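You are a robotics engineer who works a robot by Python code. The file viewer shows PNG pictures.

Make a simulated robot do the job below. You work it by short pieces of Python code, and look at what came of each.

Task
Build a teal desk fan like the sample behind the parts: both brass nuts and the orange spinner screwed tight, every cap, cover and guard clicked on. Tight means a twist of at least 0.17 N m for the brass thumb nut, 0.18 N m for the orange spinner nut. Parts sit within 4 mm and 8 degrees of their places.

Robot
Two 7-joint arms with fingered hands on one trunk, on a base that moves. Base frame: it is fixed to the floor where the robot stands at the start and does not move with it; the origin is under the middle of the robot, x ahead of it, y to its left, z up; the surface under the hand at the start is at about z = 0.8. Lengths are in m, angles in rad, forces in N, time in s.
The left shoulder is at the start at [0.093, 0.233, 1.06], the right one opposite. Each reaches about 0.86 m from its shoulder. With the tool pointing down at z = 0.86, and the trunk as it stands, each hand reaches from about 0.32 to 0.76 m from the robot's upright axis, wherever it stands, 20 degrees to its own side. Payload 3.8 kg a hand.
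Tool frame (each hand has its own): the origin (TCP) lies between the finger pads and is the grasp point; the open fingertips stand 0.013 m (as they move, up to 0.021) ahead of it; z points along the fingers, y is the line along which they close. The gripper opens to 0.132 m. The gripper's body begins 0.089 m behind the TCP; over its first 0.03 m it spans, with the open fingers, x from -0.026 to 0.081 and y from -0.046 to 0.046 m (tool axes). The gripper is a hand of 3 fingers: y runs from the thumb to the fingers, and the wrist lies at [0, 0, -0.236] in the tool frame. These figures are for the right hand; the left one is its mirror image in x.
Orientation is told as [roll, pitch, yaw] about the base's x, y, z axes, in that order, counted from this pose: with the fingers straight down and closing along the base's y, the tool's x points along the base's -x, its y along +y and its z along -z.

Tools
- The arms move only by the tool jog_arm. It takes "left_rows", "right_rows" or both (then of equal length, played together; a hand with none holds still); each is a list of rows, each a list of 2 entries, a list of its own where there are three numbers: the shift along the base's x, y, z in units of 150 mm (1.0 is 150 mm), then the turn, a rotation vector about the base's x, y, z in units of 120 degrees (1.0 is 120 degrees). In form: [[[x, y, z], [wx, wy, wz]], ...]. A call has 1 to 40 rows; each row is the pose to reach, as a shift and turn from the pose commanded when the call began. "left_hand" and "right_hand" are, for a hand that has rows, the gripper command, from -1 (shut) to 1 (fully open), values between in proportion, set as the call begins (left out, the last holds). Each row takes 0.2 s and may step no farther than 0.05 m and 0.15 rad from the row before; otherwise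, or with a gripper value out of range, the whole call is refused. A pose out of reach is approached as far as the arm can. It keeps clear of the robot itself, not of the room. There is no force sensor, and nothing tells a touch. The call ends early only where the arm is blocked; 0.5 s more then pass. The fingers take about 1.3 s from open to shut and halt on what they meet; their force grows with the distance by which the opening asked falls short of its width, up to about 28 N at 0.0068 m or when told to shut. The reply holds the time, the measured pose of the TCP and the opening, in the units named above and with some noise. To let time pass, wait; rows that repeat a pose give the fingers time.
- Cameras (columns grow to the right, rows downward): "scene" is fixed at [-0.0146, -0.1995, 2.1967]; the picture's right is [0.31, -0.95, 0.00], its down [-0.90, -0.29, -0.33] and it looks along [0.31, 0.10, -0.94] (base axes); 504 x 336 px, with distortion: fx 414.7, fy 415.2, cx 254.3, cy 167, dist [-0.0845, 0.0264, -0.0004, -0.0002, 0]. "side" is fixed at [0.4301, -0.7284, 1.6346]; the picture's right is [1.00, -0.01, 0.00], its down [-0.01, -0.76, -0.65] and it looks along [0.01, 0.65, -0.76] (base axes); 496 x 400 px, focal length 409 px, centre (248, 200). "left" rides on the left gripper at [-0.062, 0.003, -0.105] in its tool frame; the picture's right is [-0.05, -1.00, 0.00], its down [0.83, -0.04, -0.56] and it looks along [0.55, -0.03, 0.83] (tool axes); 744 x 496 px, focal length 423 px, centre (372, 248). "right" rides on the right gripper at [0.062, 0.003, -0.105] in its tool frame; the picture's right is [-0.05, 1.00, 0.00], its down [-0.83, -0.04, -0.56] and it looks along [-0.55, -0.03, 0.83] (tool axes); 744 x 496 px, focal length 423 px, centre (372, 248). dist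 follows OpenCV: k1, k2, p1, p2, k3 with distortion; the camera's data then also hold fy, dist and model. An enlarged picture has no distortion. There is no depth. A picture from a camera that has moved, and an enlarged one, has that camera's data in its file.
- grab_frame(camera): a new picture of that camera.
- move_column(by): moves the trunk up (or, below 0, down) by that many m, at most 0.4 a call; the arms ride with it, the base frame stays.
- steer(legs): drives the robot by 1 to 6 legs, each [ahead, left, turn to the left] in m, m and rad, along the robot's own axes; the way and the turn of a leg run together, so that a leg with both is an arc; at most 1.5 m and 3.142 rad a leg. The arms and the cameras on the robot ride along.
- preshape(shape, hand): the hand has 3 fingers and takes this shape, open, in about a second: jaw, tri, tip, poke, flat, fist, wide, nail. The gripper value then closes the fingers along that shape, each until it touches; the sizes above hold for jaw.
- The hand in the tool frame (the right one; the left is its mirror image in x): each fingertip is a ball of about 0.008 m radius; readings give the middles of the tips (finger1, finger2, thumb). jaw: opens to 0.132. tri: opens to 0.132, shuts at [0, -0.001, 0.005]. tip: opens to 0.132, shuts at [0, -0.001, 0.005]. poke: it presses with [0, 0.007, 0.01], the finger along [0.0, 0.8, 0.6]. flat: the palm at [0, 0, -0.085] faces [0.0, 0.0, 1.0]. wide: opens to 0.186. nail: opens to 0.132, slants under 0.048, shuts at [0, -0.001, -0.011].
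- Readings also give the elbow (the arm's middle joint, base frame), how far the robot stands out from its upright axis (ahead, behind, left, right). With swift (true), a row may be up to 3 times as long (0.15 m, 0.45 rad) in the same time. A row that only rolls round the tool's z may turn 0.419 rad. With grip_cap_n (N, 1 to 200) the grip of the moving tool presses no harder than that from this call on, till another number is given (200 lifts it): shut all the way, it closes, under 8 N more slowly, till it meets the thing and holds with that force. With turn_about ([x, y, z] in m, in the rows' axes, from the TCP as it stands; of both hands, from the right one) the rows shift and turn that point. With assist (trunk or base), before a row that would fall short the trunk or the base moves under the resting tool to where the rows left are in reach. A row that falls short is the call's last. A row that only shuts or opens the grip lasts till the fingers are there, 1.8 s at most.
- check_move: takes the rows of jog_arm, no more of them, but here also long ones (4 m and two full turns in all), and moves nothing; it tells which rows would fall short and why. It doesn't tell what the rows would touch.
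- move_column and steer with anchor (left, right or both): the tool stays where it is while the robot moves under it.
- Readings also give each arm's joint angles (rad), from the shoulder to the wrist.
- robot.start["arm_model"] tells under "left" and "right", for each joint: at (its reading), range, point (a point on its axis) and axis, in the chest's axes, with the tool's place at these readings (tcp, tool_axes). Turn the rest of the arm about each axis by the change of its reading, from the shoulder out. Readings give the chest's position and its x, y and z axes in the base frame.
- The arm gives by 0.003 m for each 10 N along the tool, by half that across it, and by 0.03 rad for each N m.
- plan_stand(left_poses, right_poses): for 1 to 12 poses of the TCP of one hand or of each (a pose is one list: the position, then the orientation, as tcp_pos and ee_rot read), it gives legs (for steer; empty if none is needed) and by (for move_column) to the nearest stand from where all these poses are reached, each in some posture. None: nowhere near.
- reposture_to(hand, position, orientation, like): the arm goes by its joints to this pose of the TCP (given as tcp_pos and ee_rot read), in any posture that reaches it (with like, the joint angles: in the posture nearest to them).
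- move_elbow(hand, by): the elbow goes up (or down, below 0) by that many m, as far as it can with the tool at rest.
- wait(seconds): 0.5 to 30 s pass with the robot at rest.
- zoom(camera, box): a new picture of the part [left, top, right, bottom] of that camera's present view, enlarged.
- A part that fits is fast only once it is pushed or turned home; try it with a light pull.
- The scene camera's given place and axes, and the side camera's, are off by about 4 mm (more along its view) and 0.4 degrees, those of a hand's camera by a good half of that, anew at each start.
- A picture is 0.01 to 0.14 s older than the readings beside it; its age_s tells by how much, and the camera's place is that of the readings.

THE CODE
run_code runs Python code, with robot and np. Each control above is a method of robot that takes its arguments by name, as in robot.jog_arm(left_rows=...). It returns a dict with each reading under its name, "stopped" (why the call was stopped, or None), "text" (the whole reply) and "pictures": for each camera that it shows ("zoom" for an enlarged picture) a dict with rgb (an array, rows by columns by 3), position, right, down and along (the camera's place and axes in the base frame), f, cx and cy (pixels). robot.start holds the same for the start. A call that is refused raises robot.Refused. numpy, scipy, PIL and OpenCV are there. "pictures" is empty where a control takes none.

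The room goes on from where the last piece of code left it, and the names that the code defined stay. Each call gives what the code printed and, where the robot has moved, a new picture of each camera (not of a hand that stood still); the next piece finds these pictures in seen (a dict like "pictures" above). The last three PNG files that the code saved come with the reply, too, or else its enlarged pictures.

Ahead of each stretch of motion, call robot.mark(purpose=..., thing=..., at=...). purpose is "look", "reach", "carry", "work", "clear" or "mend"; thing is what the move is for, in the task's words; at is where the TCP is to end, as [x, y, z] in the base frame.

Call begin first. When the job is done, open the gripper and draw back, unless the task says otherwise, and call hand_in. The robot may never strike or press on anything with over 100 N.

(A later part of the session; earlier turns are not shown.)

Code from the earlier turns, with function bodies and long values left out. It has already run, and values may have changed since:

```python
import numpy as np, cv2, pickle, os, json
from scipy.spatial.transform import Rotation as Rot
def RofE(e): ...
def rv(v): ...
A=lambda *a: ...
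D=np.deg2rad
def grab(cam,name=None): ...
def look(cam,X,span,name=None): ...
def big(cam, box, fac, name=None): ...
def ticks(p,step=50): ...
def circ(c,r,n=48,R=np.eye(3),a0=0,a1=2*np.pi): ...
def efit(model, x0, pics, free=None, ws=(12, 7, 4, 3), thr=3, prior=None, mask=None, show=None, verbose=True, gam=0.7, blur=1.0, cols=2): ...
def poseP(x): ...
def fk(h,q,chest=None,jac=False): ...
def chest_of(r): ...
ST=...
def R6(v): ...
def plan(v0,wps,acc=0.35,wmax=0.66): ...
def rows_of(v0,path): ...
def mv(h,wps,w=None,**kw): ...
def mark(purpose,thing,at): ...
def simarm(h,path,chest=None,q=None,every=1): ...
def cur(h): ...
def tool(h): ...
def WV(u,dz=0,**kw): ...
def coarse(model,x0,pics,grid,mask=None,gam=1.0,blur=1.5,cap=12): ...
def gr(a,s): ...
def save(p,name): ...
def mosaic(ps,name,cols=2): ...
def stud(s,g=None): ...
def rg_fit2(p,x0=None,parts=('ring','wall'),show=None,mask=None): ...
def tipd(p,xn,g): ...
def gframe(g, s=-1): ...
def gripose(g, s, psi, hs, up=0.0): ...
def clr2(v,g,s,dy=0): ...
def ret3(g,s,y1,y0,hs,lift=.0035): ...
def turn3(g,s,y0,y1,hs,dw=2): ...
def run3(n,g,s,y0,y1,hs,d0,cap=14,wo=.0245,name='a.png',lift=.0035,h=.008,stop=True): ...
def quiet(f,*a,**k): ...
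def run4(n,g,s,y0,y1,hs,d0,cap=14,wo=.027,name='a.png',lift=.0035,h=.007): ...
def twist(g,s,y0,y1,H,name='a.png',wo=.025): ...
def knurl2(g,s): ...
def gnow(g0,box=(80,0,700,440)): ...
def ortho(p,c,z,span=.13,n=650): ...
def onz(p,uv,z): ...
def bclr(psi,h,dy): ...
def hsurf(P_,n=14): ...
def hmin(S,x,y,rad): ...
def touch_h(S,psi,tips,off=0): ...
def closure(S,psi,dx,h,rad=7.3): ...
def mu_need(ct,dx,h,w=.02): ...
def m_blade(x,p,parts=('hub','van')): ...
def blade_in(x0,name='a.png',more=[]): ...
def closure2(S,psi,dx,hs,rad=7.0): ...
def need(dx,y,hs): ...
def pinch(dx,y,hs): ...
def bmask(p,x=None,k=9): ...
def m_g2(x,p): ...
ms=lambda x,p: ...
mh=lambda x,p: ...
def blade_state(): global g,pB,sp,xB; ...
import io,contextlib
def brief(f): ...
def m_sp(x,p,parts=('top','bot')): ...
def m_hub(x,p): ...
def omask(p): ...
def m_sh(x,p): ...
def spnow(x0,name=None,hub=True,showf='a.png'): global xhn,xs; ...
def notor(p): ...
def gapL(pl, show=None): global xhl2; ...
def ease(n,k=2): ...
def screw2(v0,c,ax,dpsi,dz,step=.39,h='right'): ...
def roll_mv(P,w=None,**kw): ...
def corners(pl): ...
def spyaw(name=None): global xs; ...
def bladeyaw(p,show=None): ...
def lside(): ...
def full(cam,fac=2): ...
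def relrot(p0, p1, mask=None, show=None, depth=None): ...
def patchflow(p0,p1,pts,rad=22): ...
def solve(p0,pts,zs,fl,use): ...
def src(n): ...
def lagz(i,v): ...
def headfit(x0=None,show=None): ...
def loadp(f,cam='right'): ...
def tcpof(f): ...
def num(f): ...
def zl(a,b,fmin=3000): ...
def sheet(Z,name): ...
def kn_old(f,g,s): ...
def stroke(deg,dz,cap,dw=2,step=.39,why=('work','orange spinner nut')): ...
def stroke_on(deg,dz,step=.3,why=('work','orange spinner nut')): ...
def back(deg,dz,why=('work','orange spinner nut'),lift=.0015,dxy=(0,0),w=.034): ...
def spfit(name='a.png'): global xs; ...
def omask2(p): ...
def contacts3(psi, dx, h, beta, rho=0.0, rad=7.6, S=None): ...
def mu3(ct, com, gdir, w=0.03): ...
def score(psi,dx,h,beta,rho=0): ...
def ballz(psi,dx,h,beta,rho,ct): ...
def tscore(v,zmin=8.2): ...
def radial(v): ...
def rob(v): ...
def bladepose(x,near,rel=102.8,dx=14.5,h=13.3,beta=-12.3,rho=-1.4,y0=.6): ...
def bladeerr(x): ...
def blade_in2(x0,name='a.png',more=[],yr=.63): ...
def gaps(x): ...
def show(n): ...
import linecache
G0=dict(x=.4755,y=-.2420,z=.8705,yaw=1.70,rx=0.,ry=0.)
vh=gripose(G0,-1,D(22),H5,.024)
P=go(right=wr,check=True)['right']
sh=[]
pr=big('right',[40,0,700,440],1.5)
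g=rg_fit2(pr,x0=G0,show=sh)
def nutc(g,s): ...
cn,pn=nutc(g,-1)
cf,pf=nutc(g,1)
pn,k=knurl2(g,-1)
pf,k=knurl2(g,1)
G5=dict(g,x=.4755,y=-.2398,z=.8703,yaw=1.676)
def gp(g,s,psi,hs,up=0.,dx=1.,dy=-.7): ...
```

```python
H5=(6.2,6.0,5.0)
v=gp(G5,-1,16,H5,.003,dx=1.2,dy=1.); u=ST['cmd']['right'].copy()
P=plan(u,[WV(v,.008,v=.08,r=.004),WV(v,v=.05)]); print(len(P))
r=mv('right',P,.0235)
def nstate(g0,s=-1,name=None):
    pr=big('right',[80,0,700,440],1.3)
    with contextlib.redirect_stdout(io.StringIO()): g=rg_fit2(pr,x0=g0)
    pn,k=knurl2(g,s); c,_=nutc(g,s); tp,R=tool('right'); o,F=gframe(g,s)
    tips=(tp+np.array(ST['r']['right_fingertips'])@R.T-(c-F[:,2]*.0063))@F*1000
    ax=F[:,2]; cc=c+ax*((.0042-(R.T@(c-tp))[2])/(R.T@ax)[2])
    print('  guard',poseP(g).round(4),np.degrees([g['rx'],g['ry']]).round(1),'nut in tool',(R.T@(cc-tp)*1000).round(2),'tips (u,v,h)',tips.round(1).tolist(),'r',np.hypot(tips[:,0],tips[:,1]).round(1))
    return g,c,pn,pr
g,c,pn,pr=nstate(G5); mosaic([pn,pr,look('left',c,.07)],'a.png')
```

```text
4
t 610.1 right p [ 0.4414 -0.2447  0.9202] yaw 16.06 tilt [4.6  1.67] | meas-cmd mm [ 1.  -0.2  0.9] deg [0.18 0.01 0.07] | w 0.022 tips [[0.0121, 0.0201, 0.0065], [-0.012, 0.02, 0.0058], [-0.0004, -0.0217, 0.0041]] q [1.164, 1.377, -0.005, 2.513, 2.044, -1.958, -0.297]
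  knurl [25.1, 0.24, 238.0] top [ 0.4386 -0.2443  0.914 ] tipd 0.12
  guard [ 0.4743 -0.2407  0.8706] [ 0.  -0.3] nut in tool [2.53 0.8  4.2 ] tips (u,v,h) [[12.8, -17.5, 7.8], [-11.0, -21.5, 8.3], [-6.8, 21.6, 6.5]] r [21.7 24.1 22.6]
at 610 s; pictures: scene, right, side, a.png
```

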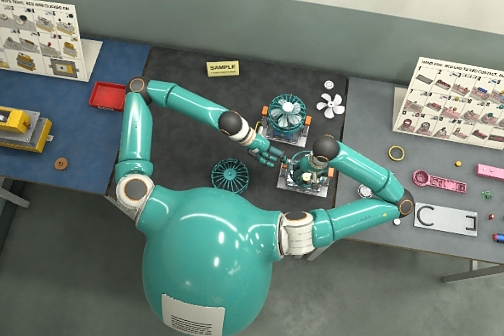

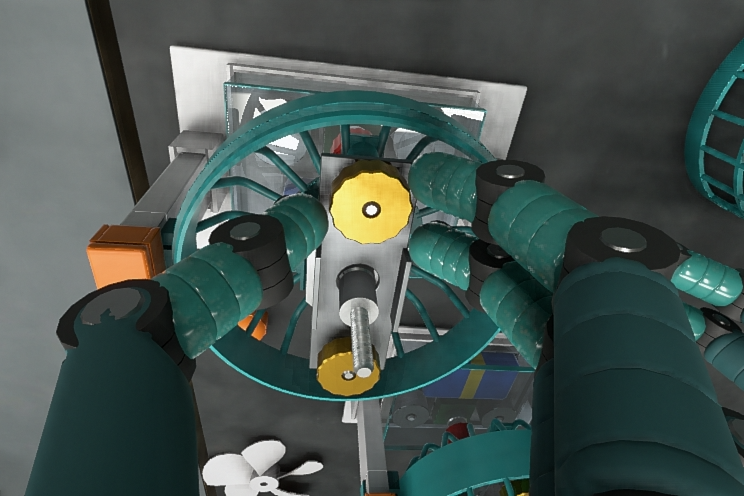

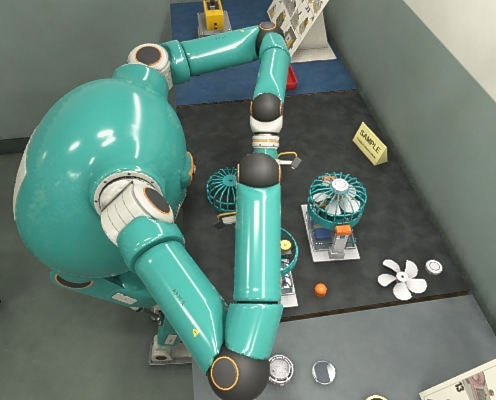

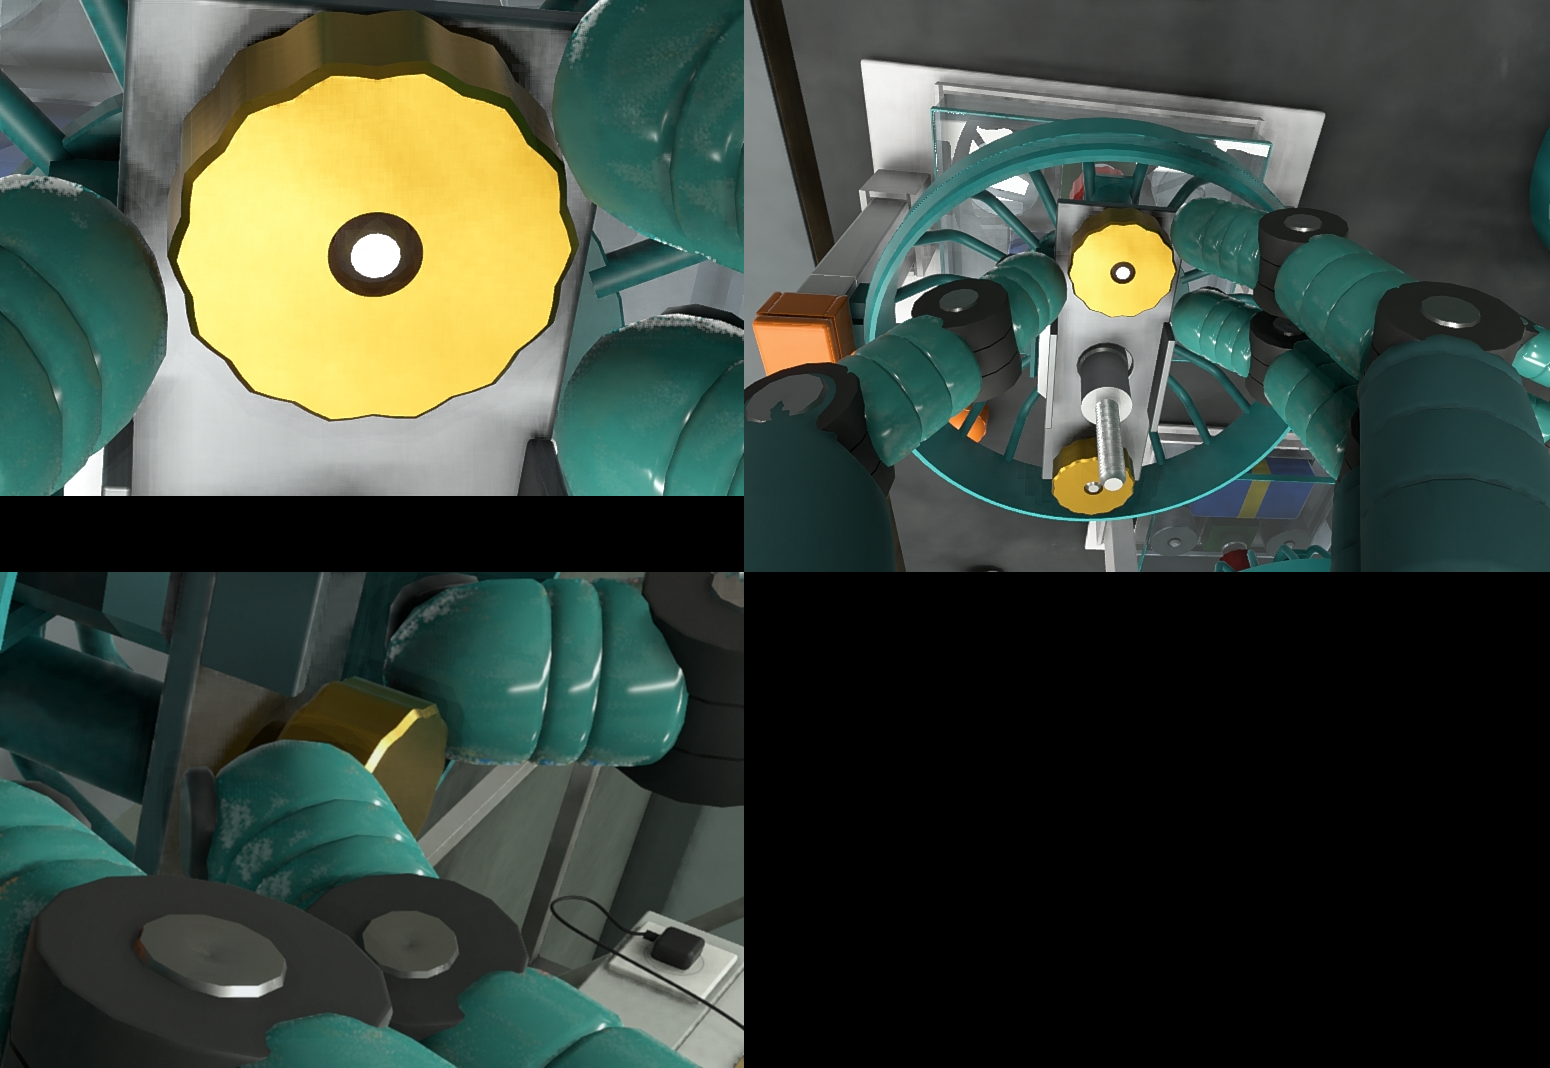

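```python
G6=dict(G5); G6['x']-=.0009; G6['y']-=.0003; G6['z']+=.0005
f=lambda ps,up=0.,dy=1.: gp(G6,-1,ps,H5,up,dx=1.2,dy=dy)
r=mv('right',np.array([f(16,.001),f(16)]))
g,c,pn0,pr0=nstate(G5)
mosaic([pn0,look('left',c,.07)],'a.png')
```

```text
t 610.7 right p [ 0.4415 -0.2448  0.9199] yaw 16.06 tilt [4.61 1.72] | meas-cmd mm [1.3 0.1 2.5] deg [0.05 0.02 0.07] | w 0.022 tips [[0.0121, 0.0201, 0.0065], [-0.012, 0.02, 0.0058], [-0.0004, -0.0217, 0.0041]] q [1.155, 1.381, 0.003, 2.513, 2.044, -1.955, -0.3]
  knurl [25.1, 0.24, 225.0] top [ 0.439  -0.2436  0.9145] tipd 0.23
  guard [ 0.4745 -0.24    0.871 ] [-0.  -0.2] nut in tool [2.09 1.52 4.2 ] tips (u,v,h) [[13.1, -16.7, 7.1], [-10.6, -20.7, 7.6], [-6.5, 22.4, 5.8]] r [21.2 23.3 23.3]
at 611 s; pictures: scene, side, a.png
```

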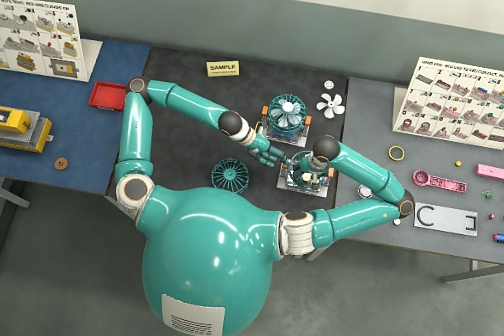

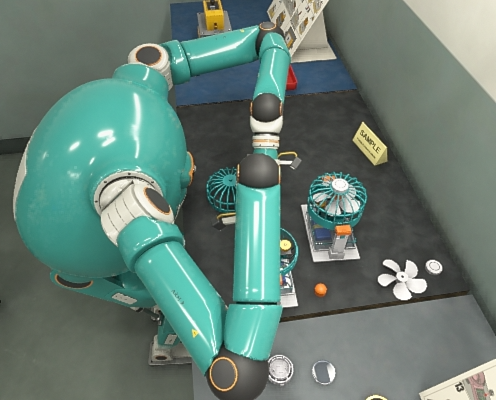

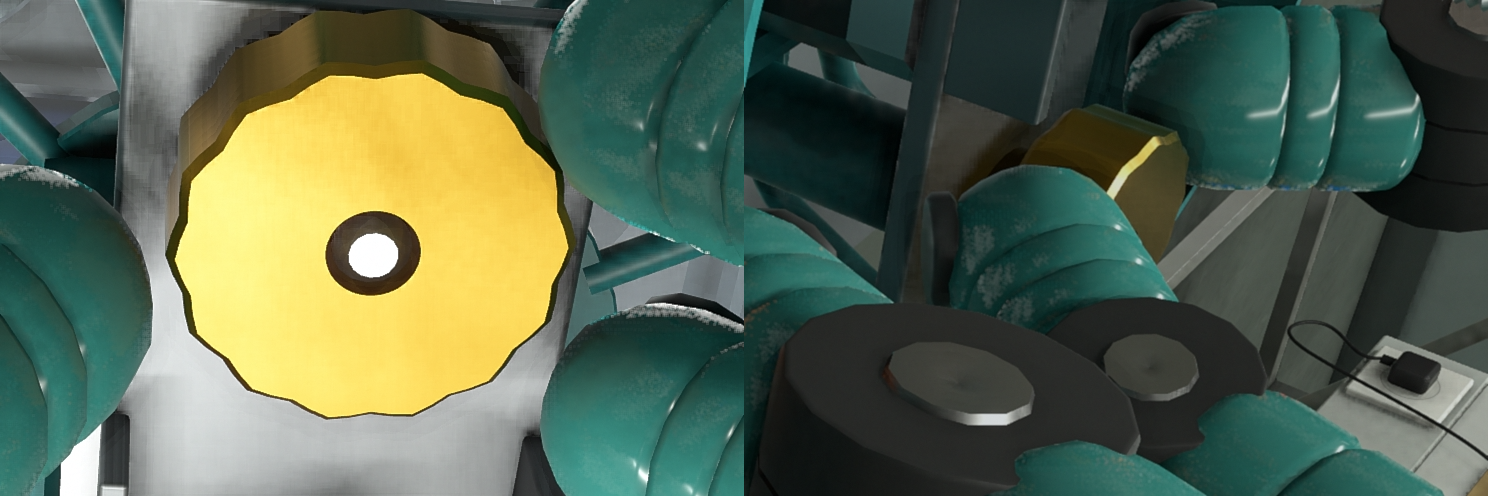

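```python
am=robot.start['arm_model']['right']; print([j['range'] for j in am['joints']] if 'joints' in am else am.keys())
print(ST['r']['text'][:1500])
cp,cR=chest_of(ST['r']); print(cp)
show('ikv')
for H in ((6.2,6,5),(5.6,6.4,5),(5.2,6.8,5),(6,6,6)):
    Pq=np.array([gp(G6,-1,ps,H,0,dx=1.2,dy=1) for ps in (16,10,2)]); print(H,np.degrees(Pq[0,4:]).round(1))
    simarm('right',Pq); print(robot.check_move(right_rows=rows_of(ST['cmd']['right'],Pq))['text'][:300])
```

```text
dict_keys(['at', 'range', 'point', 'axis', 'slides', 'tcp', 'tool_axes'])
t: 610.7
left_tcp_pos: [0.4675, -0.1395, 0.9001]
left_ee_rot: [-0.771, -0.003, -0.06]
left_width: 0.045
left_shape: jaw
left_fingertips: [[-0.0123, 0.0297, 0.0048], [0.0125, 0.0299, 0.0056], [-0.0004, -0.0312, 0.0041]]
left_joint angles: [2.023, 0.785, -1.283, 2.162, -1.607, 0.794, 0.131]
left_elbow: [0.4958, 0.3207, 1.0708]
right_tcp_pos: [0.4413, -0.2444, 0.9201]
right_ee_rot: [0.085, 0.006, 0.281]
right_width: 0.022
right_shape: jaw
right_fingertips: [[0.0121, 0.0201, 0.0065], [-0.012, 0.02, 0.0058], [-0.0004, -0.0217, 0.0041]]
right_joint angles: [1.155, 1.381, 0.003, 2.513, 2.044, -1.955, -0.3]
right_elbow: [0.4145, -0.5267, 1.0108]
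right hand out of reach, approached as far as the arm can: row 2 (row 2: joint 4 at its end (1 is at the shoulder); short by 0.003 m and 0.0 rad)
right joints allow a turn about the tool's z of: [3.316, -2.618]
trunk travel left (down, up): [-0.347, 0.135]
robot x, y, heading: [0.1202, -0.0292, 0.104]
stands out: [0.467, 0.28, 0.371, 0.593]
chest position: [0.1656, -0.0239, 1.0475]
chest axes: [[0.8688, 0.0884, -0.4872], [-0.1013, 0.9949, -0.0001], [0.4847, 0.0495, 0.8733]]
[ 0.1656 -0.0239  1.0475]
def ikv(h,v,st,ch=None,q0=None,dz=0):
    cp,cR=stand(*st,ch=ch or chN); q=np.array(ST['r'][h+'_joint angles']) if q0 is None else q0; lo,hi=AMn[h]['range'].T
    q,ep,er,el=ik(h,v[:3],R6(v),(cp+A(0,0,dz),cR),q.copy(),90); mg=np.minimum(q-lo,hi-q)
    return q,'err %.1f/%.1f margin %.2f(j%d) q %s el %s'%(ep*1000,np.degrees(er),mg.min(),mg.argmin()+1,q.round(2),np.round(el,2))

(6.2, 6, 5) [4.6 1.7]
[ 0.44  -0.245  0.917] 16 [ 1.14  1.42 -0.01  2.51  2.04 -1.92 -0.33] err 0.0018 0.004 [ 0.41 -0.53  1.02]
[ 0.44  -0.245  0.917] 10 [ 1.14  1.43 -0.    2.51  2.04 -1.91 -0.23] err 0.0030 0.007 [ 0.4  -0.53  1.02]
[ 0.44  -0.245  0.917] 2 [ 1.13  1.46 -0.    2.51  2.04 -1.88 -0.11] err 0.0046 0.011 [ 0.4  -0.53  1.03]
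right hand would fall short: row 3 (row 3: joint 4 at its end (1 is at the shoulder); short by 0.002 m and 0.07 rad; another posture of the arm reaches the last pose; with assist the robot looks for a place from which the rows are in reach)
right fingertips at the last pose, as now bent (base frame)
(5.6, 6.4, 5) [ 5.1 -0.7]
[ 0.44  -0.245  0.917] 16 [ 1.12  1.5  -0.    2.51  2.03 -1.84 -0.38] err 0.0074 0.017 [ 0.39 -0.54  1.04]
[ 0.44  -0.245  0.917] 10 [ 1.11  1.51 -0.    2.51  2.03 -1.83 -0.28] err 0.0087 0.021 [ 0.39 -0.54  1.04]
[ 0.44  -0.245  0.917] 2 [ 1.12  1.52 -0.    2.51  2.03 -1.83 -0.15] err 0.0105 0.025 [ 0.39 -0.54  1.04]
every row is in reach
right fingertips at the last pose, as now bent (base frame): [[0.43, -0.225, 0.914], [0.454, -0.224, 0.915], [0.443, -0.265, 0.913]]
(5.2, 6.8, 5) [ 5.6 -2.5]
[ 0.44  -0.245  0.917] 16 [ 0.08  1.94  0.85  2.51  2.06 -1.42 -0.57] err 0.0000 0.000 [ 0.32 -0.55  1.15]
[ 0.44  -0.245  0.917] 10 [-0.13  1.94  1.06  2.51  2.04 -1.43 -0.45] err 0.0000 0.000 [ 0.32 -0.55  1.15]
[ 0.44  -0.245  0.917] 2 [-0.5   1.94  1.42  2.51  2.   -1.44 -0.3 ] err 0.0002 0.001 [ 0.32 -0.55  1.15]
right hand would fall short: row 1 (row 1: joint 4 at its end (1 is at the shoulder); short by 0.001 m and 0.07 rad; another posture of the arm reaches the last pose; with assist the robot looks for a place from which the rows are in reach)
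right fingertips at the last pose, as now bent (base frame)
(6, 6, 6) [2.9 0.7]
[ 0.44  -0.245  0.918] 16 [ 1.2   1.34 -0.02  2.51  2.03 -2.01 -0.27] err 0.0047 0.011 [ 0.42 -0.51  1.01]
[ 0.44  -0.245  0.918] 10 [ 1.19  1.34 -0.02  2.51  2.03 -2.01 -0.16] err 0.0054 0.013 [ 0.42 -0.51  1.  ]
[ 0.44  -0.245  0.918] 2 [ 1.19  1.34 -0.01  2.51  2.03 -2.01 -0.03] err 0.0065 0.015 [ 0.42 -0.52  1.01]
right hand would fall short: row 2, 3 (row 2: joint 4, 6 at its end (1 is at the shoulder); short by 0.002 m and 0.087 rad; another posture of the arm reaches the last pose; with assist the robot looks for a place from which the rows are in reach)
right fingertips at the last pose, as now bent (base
at 611 s; pictures: scene, side
```

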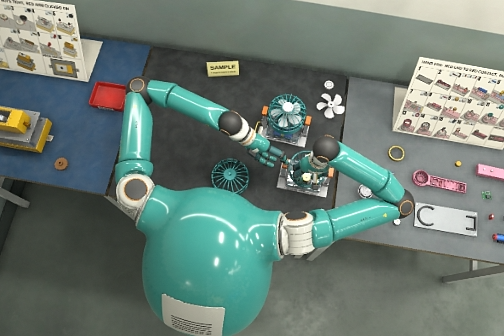

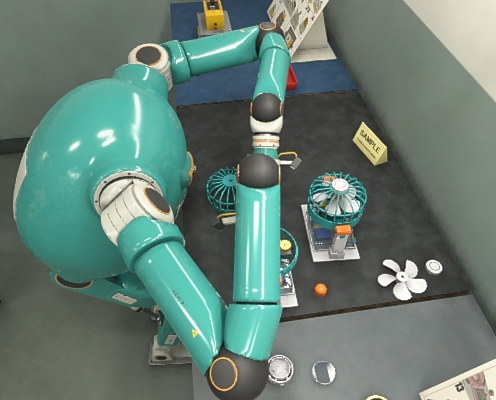

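```python
for i in (146,150,206): print(i,ST['log'][i]['robot x, y, heading'],ST['log'][i]['chest position'],ST['log'][i]['right_joint angles'])
for H in ((6.2,4.8,4.3),(6.4,4.2,4.3),(6.5,3.8,4.2),(6.5,4.5,3.5)):
    Pq=np.array([gp(G6,-1,ps,H,0,dx=1.2,dy=1) for ps in (16,10,2)]); print(H,np.degrees(Pq[0,4:]).round(1),[clr2(gp(G5,-1,ps,H,dx=1.2,dy=0),G5,-1).min(0).round(1).tolist() for ps in (18,16,10,4,2)])
    simarm('right',Pq); print(robot.check_move(right_rows=rows_of(ST['cmd']['right'],Pq))['text'][:200])
```

```text
146 [0.1184, -0.0285, -0.206] [0.1657, -0.0387, 1.0461] [2.215, 1.388, -1.3, 2.388, 1.943, -1.452, -0.56]
150 [0.1184, -0.0285, -0.206] [0.1655, -0.0388, 1.0459] [2.225, 1.403, -1.306, 2.41, 1.927, -1.431, -0.241]
206 [0.1202, -0.0292, 0.104] [0.1672, -0.0241, 1.0453] [2.149, 1.696, -1.349, 2.302, 2.009, -1.504, -0.304]
(6.2, 4.8, 4.3) [4.  4.4] [[3.4, 0.0], [2.7, 0.4], [1.0, 1.7], [-0.5, 3.1], [-1.0, 3.6]]
[ 0.44  -0.245  0.917] 16 [ 1.29  1.68 -0.3   2.5   2.09 -1.68 -0.46] err 0.0000 0.000 [ 0.38 -0.54  1.09]
[ 0.44  -0.245  0.917] 10 [ 1.34  1.74 -0.36  2.51  2.1  -1.62 -0.39] err 0.0000 0.000 [ 0.36 -0.54  1.11]
[ 0.44  -0.245  0.917] 2 [ 1.31  1.76 -0.34  2.51  2.1  -1.59 -0.27] err 0.0000 0.000 [ 0.36 -0.55  1.11]
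every row is in reach
right fingertips at the last pose, as now bent (base frame): [[0.43, -0.225, 0.915], [0.454, -0.224, 0.914], [0.443, -0.265, 0.912]]
(6.4, 4.2, 4.3) [3.1 6.2] [[3.3, -0.2], [2.7, 0.2], [1.0, 1.5], [-0.6, 2.9], [-1.1, 3.4]]
[ 0.441 -0.245  0.917] 16 [ 1.36  1.66 -0.37  2.48  2.1  -1.7  -0.46] err 0.0000 0.000 [ 0.38 -0.54  1.09]
[ 0.44  -0.245  0.917] 10 [ 1.41  1.72 -0.44  2.49  2.11 -1.64 -0.39] err 0.0000 0.000 [ 0.37 -0.54  1.11]
[ 0.44  -0.245  0.917] 2 [ 1.41  1.76 -0.46  2.5   2.12 -1.6  -0.28] err 0.0000 0.000 [ 0.36 -0.54  1.11]
every row is in reach
right fingertips at the last pose, as now bent (base frame): [[0.43, -0.225, 0.915], [0.454, -0.224, 0.913], [0.443, -0.265, 0.912]]
(6.5, 3.8, 4.2) [2.7 7.3] [[3.3, -0.3], [2.7, 0.1], [1.0, 1.4], [-0.6, 2.8], [-1.1, 3.3]]
[ 0.441 -0.245  0.916] 16 [ 1.38  1.65 -0.4   2.47  2.11 -1.72 -0.45] err 0.0000 0.000 [ 0.39 -0.54  1.09]
[ 0.441 -0.245  0.916] 10 [ 1.44  1.71 -0.49  2.48  2.12 -1.65 -0.39] err 0.0000 0.000 [ 0.38 -0.54  1.11]
[ 0.44  -0.245  0.916] 2 [ 1.45  1.75 -0.51  2.48  2.12 -1.6  -0.28] err 0.0000 0.000 [ 0.37 -0.54  1.11]
every row is in reach
right fingertips at the last pose, as now bent (base frame): [[0.43, -0.225, 0.915], [0.453, -0.224, 0.912], [0.443, -0.265, 0.912]]
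(6.5, 4.5, 3.5) [4.9 6.2] [[3.3, -0.2], [2.7, 0.2], [1.0, 1.5], [-0.6, 2.9], [-1.1, 3.4]]
[ 0.441 -0.245  0.916] 16 [ 1.26  1.68 -0.28  2.47  2.11 -1.68 -0.49] err 0.0000 0.000 [ 0.37 -0.54  1.09]
[ 0.44  -0.245  0.916] 10 [ 1.3   1.74 -0.34  2.48  2.12 -1.61 -0.43] err 0.0000 0.000 [ 0.36 -0.55  1.11]
[ 0.44  -0.245  0.916] 2 [ 1.28  1.79 -0.34  2.49  2.12 -1.56 -0.32] err 0.0000 0.000 [ 0.35 -0.55  1.12]
every row is in reach
right fingertips at the last pose, as now bent (base frame): [[0.43, -0.225, 0.915], [0.454, -0.224, 0.913], [0.443, -0.265, 0.912]]
at 611 s; pictures: scene, side
```

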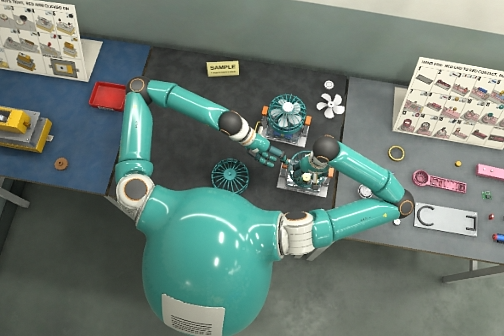

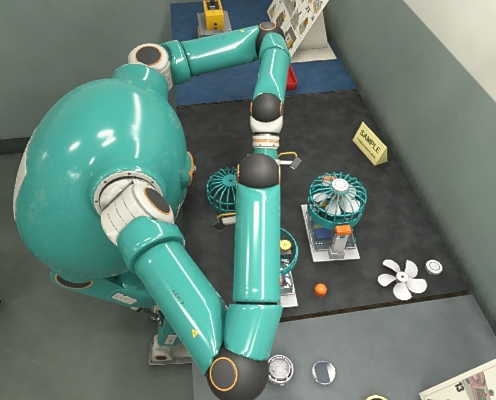

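```python
import re
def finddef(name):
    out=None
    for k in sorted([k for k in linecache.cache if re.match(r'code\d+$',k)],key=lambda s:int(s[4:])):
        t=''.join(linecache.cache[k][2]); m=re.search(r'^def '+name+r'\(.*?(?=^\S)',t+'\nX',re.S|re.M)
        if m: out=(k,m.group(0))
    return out
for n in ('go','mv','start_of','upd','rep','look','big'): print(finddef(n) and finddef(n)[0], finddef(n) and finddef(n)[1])
```

```text
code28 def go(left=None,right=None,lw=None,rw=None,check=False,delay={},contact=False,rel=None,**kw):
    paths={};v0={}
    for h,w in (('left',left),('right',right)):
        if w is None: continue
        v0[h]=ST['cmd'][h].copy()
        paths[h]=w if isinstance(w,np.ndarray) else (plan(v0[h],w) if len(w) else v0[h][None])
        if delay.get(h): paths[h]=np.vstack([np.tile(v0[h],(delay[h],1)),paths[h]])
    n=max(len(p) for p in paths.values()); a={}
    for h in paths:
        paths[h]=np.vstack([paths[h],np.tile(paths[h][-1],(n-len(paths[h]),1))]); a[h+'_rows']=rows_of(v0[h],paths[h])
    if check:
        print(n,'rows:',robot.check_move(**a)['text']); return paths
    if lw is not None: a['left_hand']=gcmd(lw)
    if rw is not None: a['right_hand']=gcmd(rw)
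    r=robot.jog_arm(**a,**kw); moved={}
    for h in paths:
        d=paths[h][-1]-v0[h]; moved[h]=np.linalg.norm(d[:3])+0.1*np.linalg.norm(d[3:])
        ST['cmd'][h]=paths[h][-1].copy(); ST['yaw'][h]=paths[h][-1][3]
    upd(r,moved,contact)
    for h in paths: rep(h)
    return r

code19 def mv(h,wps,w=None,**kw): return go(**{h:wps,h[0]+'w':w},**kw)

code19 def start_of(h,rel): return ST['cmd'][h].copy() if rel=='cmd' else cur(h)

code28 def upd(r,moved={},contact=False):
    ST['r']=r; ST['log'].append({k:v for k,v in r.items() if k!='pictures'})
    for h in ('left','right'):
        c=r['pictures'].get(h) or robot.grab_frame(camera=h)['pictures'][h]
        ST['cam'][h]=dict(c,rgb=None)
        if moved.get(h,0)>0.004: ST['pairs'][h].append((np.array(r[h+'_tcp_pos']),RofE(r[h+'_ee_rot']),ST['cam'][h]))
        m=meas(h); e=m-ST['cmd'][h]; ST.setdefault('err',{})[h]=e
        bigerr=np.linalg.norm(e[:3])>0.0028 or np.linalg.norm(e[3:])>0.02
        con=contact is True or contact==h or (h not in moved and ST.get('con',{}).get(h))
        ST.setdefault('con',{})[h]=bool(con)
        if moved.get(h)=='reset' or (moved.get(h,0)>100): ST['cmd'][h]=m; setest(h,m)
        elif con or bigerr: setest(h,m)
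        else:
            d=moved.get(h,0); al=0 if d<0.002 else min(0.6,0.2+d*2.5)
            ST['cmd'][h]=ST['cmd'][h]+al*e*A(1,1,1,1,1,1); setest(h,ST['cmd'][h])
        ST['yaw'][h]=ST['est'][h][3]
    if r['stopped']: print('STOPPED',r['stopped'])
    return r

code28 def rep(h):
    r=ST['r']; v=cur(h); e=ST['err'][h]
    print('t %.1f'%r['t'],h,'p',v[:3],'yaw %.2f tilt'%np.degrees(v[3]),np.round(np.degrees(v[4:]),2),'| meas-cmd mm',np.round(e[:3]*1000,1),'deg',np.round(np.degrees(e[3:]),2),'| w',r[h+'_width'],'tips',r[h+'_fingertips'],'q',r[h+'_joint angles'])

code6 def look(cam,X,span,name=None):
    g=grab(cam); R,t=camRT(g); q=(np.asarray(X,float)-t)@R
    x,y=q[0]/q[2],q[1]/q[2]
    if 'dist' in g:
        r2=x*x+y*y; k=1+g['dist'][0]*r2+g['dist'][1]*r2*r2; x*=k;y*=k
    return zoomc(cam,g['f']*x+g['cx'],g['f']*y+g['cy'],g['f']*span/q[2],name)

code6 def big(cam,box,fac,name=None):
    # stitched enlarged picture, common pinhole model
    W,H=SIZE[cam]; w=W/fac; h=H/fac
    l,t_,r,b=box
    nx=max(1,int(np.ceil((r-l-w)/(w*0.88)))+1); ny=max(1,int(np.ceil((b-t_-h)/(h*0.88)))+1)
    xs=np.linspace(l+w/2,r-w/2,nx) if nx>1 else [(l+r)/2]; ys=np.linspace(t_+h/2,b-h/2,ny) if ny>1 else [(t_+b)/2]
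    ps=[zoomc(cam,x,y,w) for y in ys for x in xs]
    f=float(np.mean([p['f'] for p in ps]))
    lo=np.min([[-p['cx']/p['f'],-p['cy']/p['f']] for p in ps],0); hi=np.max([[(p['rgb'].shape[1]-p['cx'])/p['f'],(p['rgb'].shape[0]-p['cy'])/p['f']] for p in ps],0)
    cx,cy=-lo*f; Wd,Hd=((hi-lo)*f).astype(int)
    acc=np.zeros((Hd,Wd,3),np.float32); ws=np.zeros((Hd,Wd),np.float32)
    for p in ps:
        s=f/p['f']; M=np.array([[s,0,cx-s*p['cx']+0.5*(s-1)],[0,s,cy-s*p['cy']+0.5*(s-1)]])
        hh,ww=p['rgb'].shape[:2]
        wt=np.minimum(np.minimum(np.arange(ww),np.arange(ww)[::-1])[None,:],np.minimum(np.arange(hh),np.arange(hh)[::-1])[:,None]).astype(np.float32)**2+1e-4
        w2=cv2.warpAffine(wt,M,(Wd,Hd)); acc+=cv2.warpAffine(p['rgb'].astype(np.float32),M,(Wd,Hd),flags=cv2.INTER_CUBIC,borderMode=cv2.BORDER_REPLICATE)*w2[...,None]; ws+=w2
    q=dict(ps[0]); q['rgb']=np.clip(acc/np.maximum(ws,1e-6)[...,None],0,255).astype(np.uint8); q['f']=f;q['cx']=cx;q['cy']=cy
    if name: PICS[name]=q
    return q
at 611 s; pictures: none, as the robot has not moved
```

```python
H5=(6.6,4.6,3.8)
f=lambda ps,up=0.,dy=1.,dx=1.2: gp(G6,-1,ps,H5,up,dx=dx,dy=dy)
u=ST['cmd']['right'].copy(); v=f(16,.001)
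r=mv('right',np.array([u*.6+v*.4+A(0,0,.0015,0,0,0),u*.15+v*.85+A(0,0,.001,0,0,0),v]))
print([l for l in r['text'].split('\n') if 'reach' in l])
g,c,pn0,pr0=nstate(G5)
mosaic([pn0,look('left',c,.07)],'a.png')
```

```text
t 611.8 right p [ 0.4426 -0.2449  0.9197] yaw 15.94 tilt [4.54 6.3 ] | meas-cmd mm [2.1 0.  2.2] deg [-0.07 -0.02  0.22] | w 0.022 tips [[0.0121, 0.0201, 0.0065], [-0.012, 0.02, 0.0058], [-0.0004, -0.0217, 0.0041]] q [1.194, 1.463, -0.105, 2.456, 2.086, -1.885, -0.363]
[]
  knurl [25.2, 0.23, 224.0] top [ 0.4391 -0.2444  0.9138] tipd 0.1
  guard [ 0.4747 -0.2408  0.8702] [-0.  -0.1] nut in tool [2.89 1.03 4.2 ] tips (u,v,h) [[12.4, -17.3, 9.0], [-11.3, -21.4, 7.6], [-7.0, 21.7, 5.8]] r [21.3 24.1 22.8]
at 612 s; pictures: scene, right, side, a.png
```

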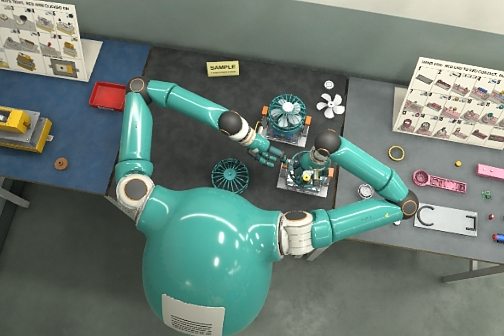

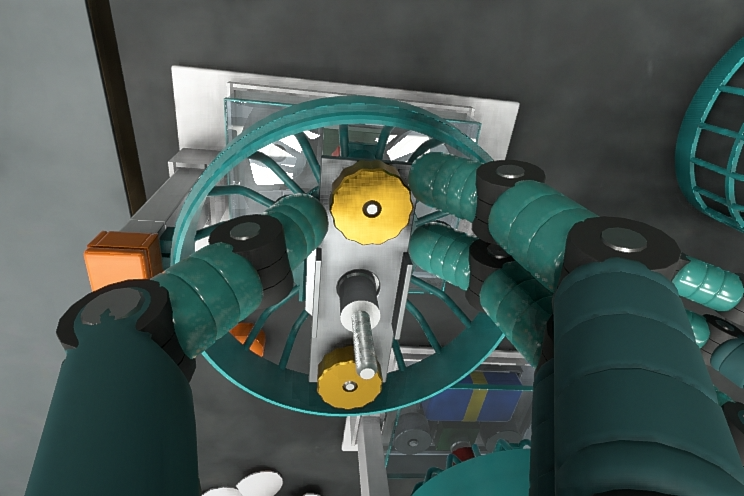

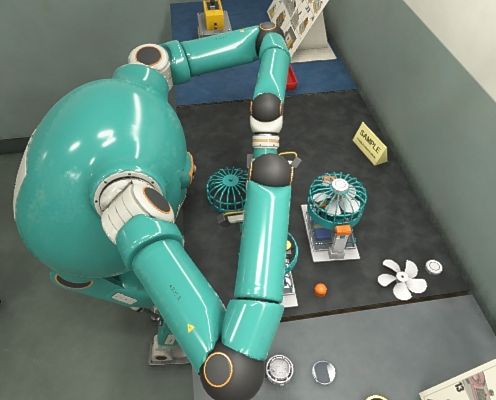

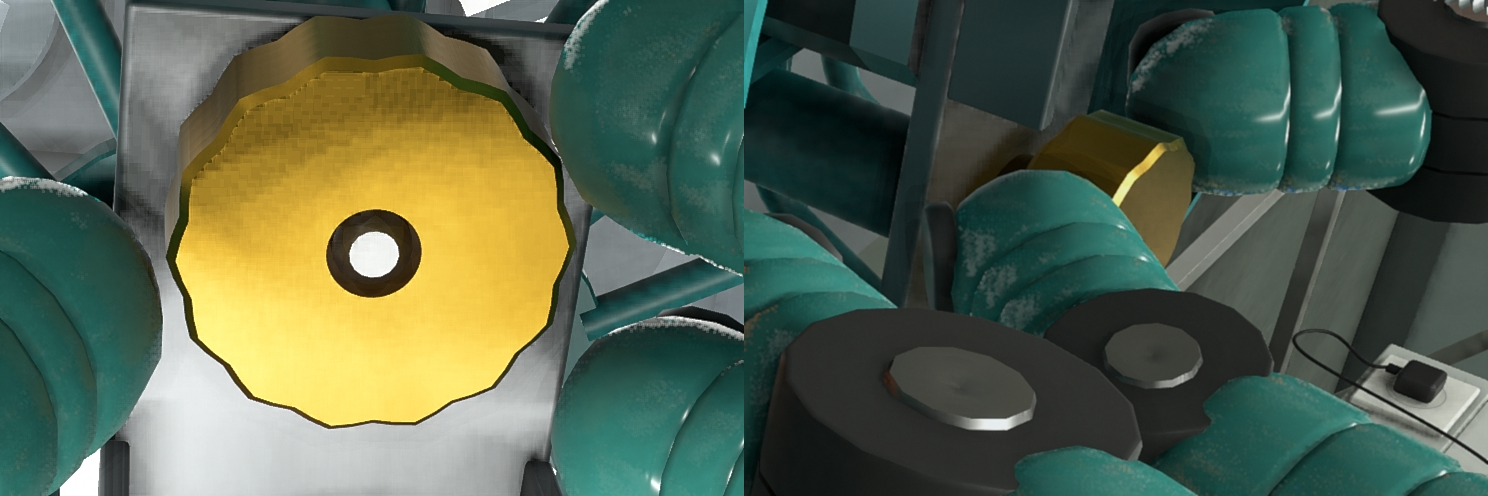

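```python
def regG(g,c,s=-1):
    g2=dict(g); d=c-(gframe(g,s)[0]+gframe(g,s)[1][:,2]*.0063); g2['x']+=d[0]; g2['y']+=d[1]; return g2
ST['cmd']['right']=cur('right').copy(); ST['cmd']['right'][3:]=f(16)[3:]
G6=regG(g,c); print(G6, ST['cmd']['right'], f(16))
r=mv('right',np.array([f(16,.001),f(16)]))
g,c,pn0,pr0=nstate(G5)
```

```text
{'x': np.float64(0.4750307432990664), 'y': np.float64(-0.24060491348255464), 'z': np.float64(0.8702497580905493), 'yaw': 1.676, 'rx': np.float64(-0.00032861754930273157), 'ry': np.float64(-0.002001312413641507)} [ 0.4426 -0.2449  0.9197  0.2794  0.0796  0.1061] [ 0.441  -0.2453  0.916   0.2793  0.0777  0.1063]
t 612.5 right p [ 0.4411 -0.2451  0.9159] yaw 15.99 tilt [4.47 6.15] | meas-cmd mm [ 0.4  0.9 -0.3] deg [-0.05  0.08  0.28] | w 0.0221 tips [[0.0121, 0.0201, 0.0065], [-0.012, 0.02, 0.0058], [-0.0004, -0.0217, 0.0041]] q [1.197, 1.522, -0.145, 2.468, 2.084, -1.822, -0.394]
  knurl [25.2, 0.21, 213.0] top [ 0.4392 -0.2447  0.9139] tipd 0.22
  guard [ 0.4751 -0.2411  0.8707] [ 0.1 -0.6] nut in tool [1.35 0.53 4.2 ] tips (u,v,h) [[14.0, -17.5, 5.0], [-9.7, -21.6, 3.5], [-5.4, 21.5, 1.9]] r [22.4 23.6 22.2]
at 613 s; pictures: scene, right, side, 3031_zoom.png, 3033_zoom.png, 3035_zoom.png
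```

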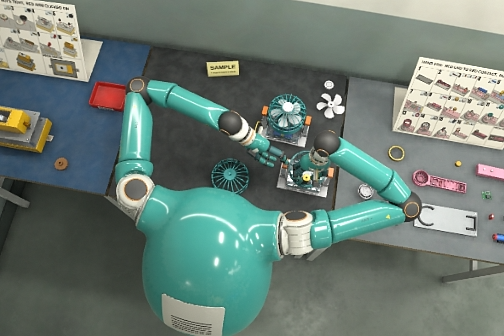

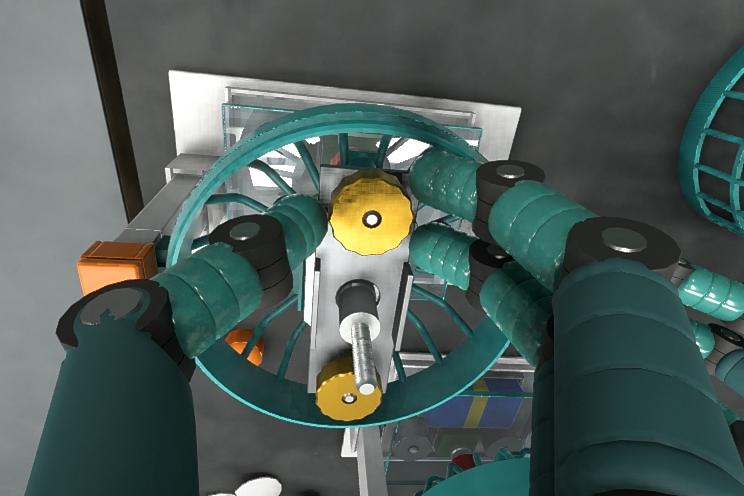

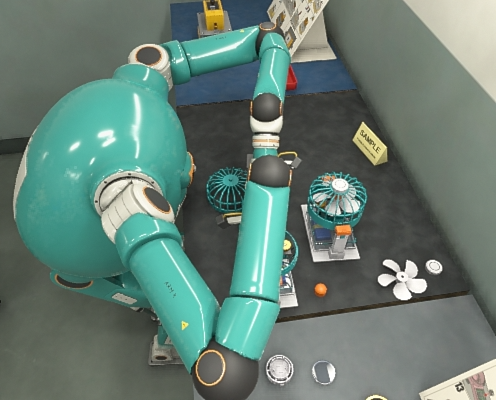

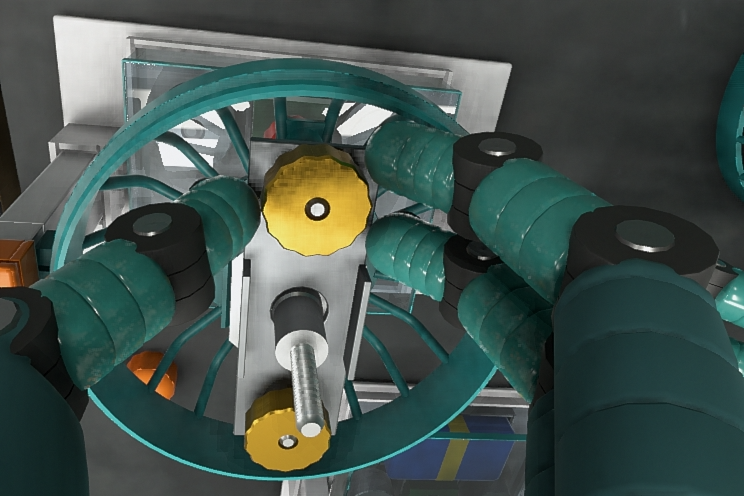

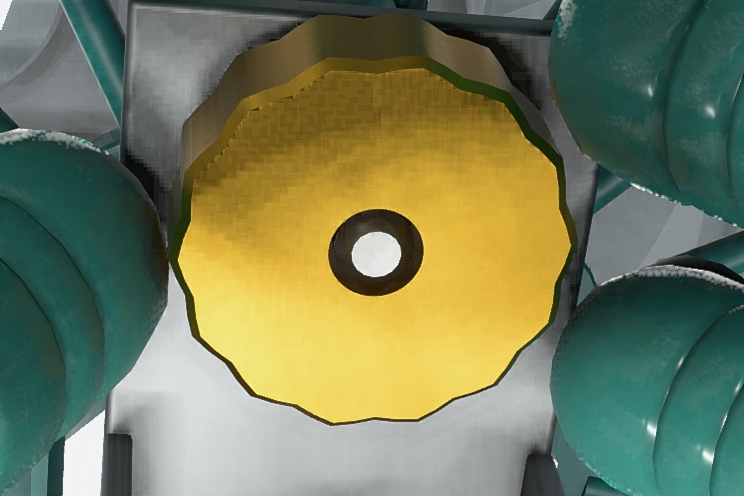

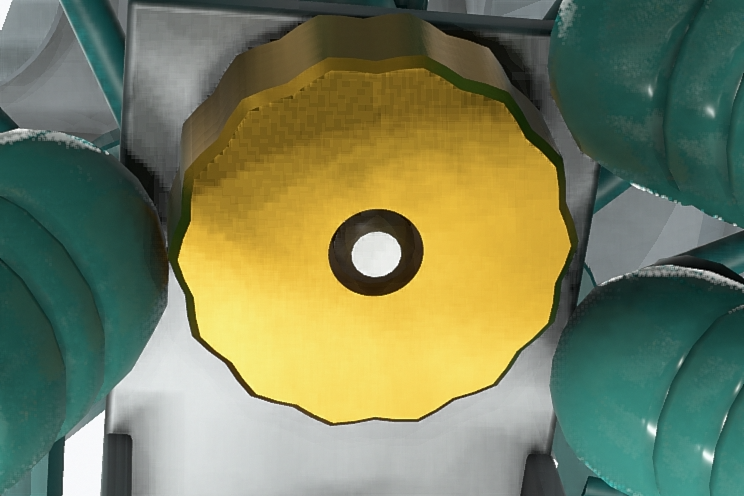

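```python
G6=regG(G6,c); ST['cmd']['right']=cur('right').copy(); print(ST['cmd']['right']-f(16,dy=.5))
f=lambda ps,up=0.,dy=.5,dx=1.3: gp(G6,-1,ps,H5,up+.0005,dx=dx,dy=dy)
mark('mend','near brass thumb nut (tighten more)',f(2))
r=mv('right',np.array([f(16)]*2+[f(12),f(6),f(2)]),.006,grip_cap_n=200,contact='right')
def lag():
    r=ST['r']; Rc=R6(ST['cmd']['right']); R1=RofE(r['right_ee_rot']); R2=fk('right',np.array(r['right_joint angles']),chest_of(r))[1]; R3=tool('right')[1]
    e=[np.degrees(Rot.from_matrix(R@Rc.T).as_rotvec()) for R in (R1,R2,R3)]; print('  lag deg',[round(float(k[2]),2) for k in e],[l for l in r['text'].split('\n') if 'reach' in l])
lag(); g,c,pn1,pr1=nstate(G5); F1=full('right')
mosaic([pn0,pn1,pr1,look('left',c,.07)],'a.png')
```

```text
[ 0.0002  0.     -0.0001 -0.0002  0.0003  0.001 ]
t 613.9 right p [ 0.4409 -0.2452  0.9157] yaw 2.50 tilt [5.86 4.71] | meas-cmd mm [-0.   0.3 -0.8] deg [ 0.5   0.04 -0.11] | w 0.0158 tips [[0.0114, 0.0163, 0.0046], [-0.0119, 0.0136, 0.0046], [0.0001, -0.0159, 0.0031]] q [1.173, 1.662, -0.164, 2.485, 2.098, -1.682, -0.243]
  lag deg [0.5, 0.42, 0.49] []
  knurl [23.2, 0.2, 115.0] top [ 0.4388 -0.2432  0.914 ] tipd 0.22
  guard [ 0.4742 -0.2404  0.8703] [-0.1  0.1] nut in tool [1.64 1.63 4.2 ] tips (u,v,h) [[8.8, -15.2, 6.1], [-14.2, -11.1, 4.1], [-0.5, 17.6, 3.3]] r [17.5 18.1 17.6]
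at 614 s; pictures: scene, right, side, a.png
```

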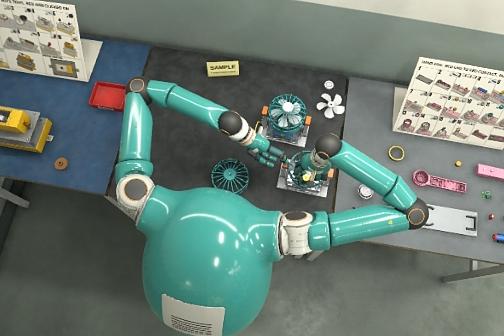

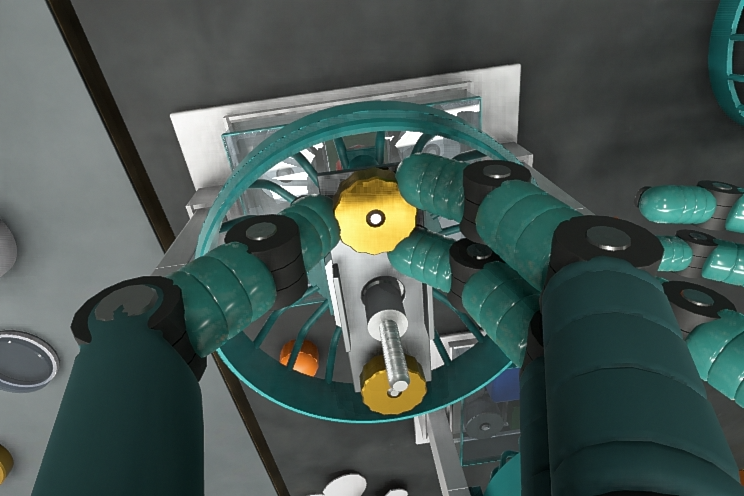

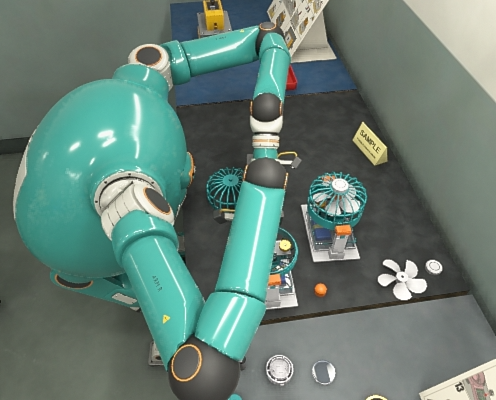

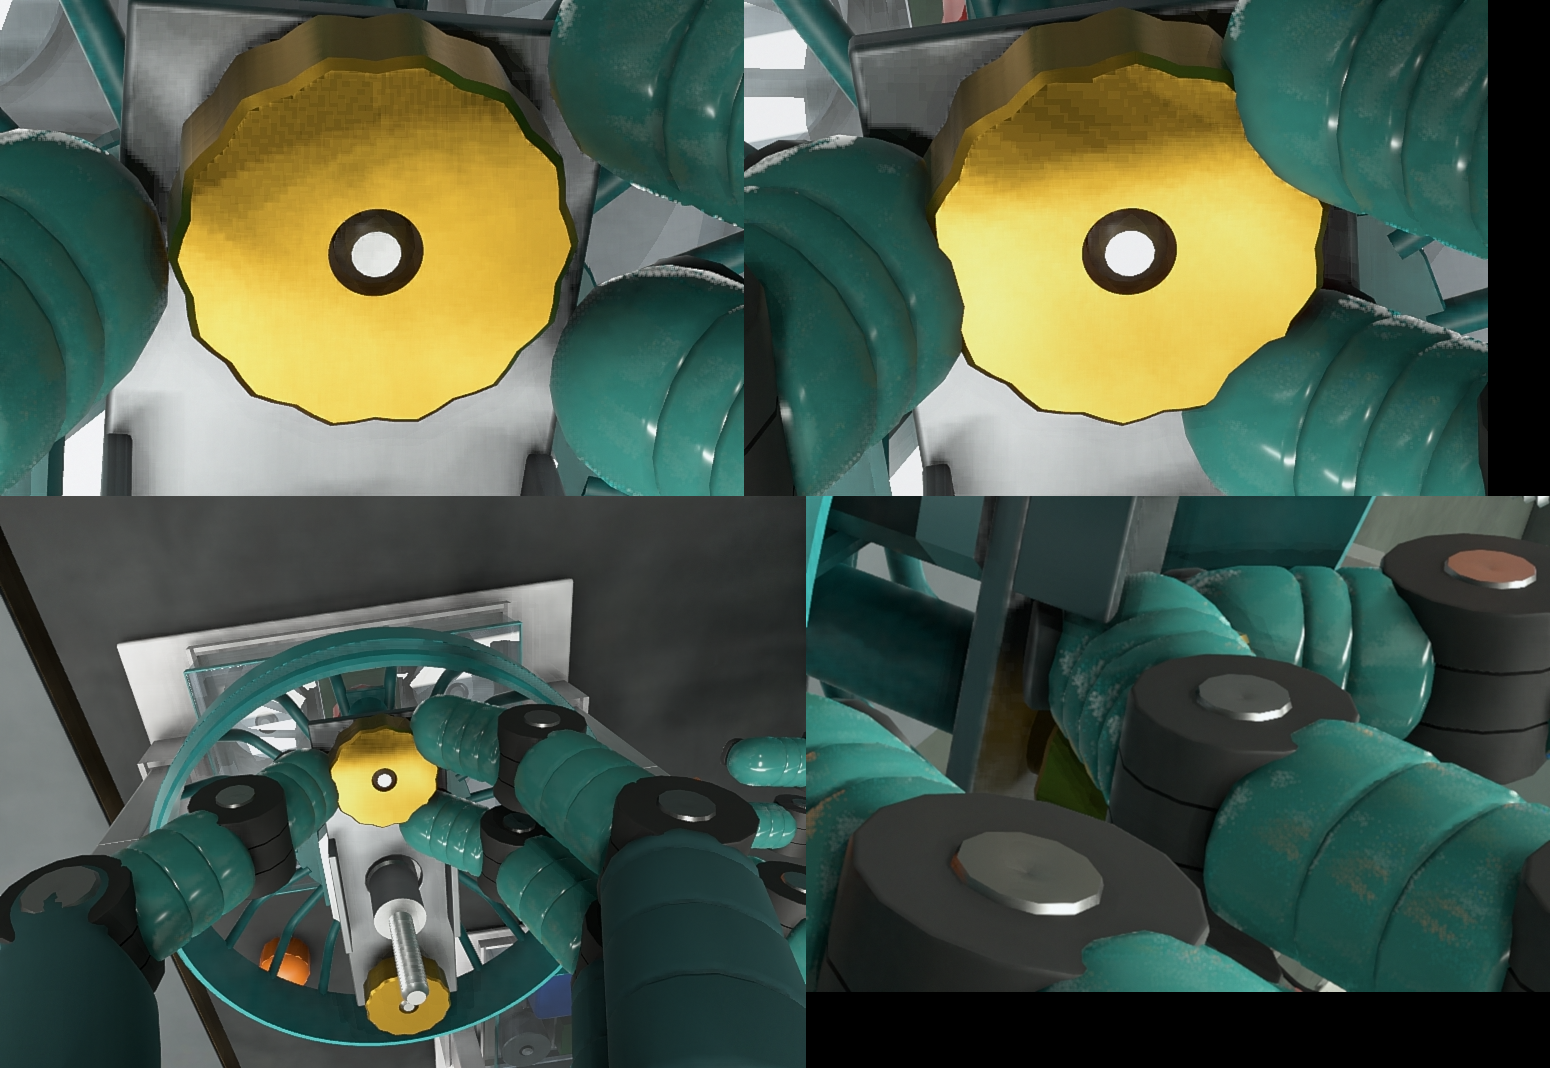

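```python
ids=[n for n in range(1,360) if 'code%d'%n in linecache.cache and 'solve(' in src(n) and 'patchflow' in src(n)]; print(ids); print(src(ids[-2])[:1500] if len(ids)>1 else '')
L1=look('left',c,.07); LF1=full('left')
save(ticks(F1,100),'a.png')
```

```text
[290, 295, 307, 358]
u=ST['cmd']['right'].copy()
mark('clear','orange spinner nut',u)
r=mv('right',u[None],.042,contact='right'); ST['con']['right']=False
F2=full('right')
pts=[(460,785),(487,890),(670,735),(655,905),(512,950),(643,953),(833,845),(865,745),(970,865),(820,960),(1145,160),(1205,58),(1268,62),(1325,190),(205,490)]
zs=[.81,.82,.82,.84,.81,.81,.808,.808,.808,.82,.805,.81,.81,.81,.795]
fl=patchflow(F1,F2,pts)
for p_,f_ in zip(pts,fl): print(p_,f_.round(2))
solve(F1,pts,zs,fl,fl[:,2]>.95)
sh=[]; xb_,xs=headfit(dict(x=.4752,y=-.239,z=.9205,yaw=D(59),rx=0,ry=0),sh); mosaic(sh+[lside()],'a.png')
at 614 s; pictures: a.png
```

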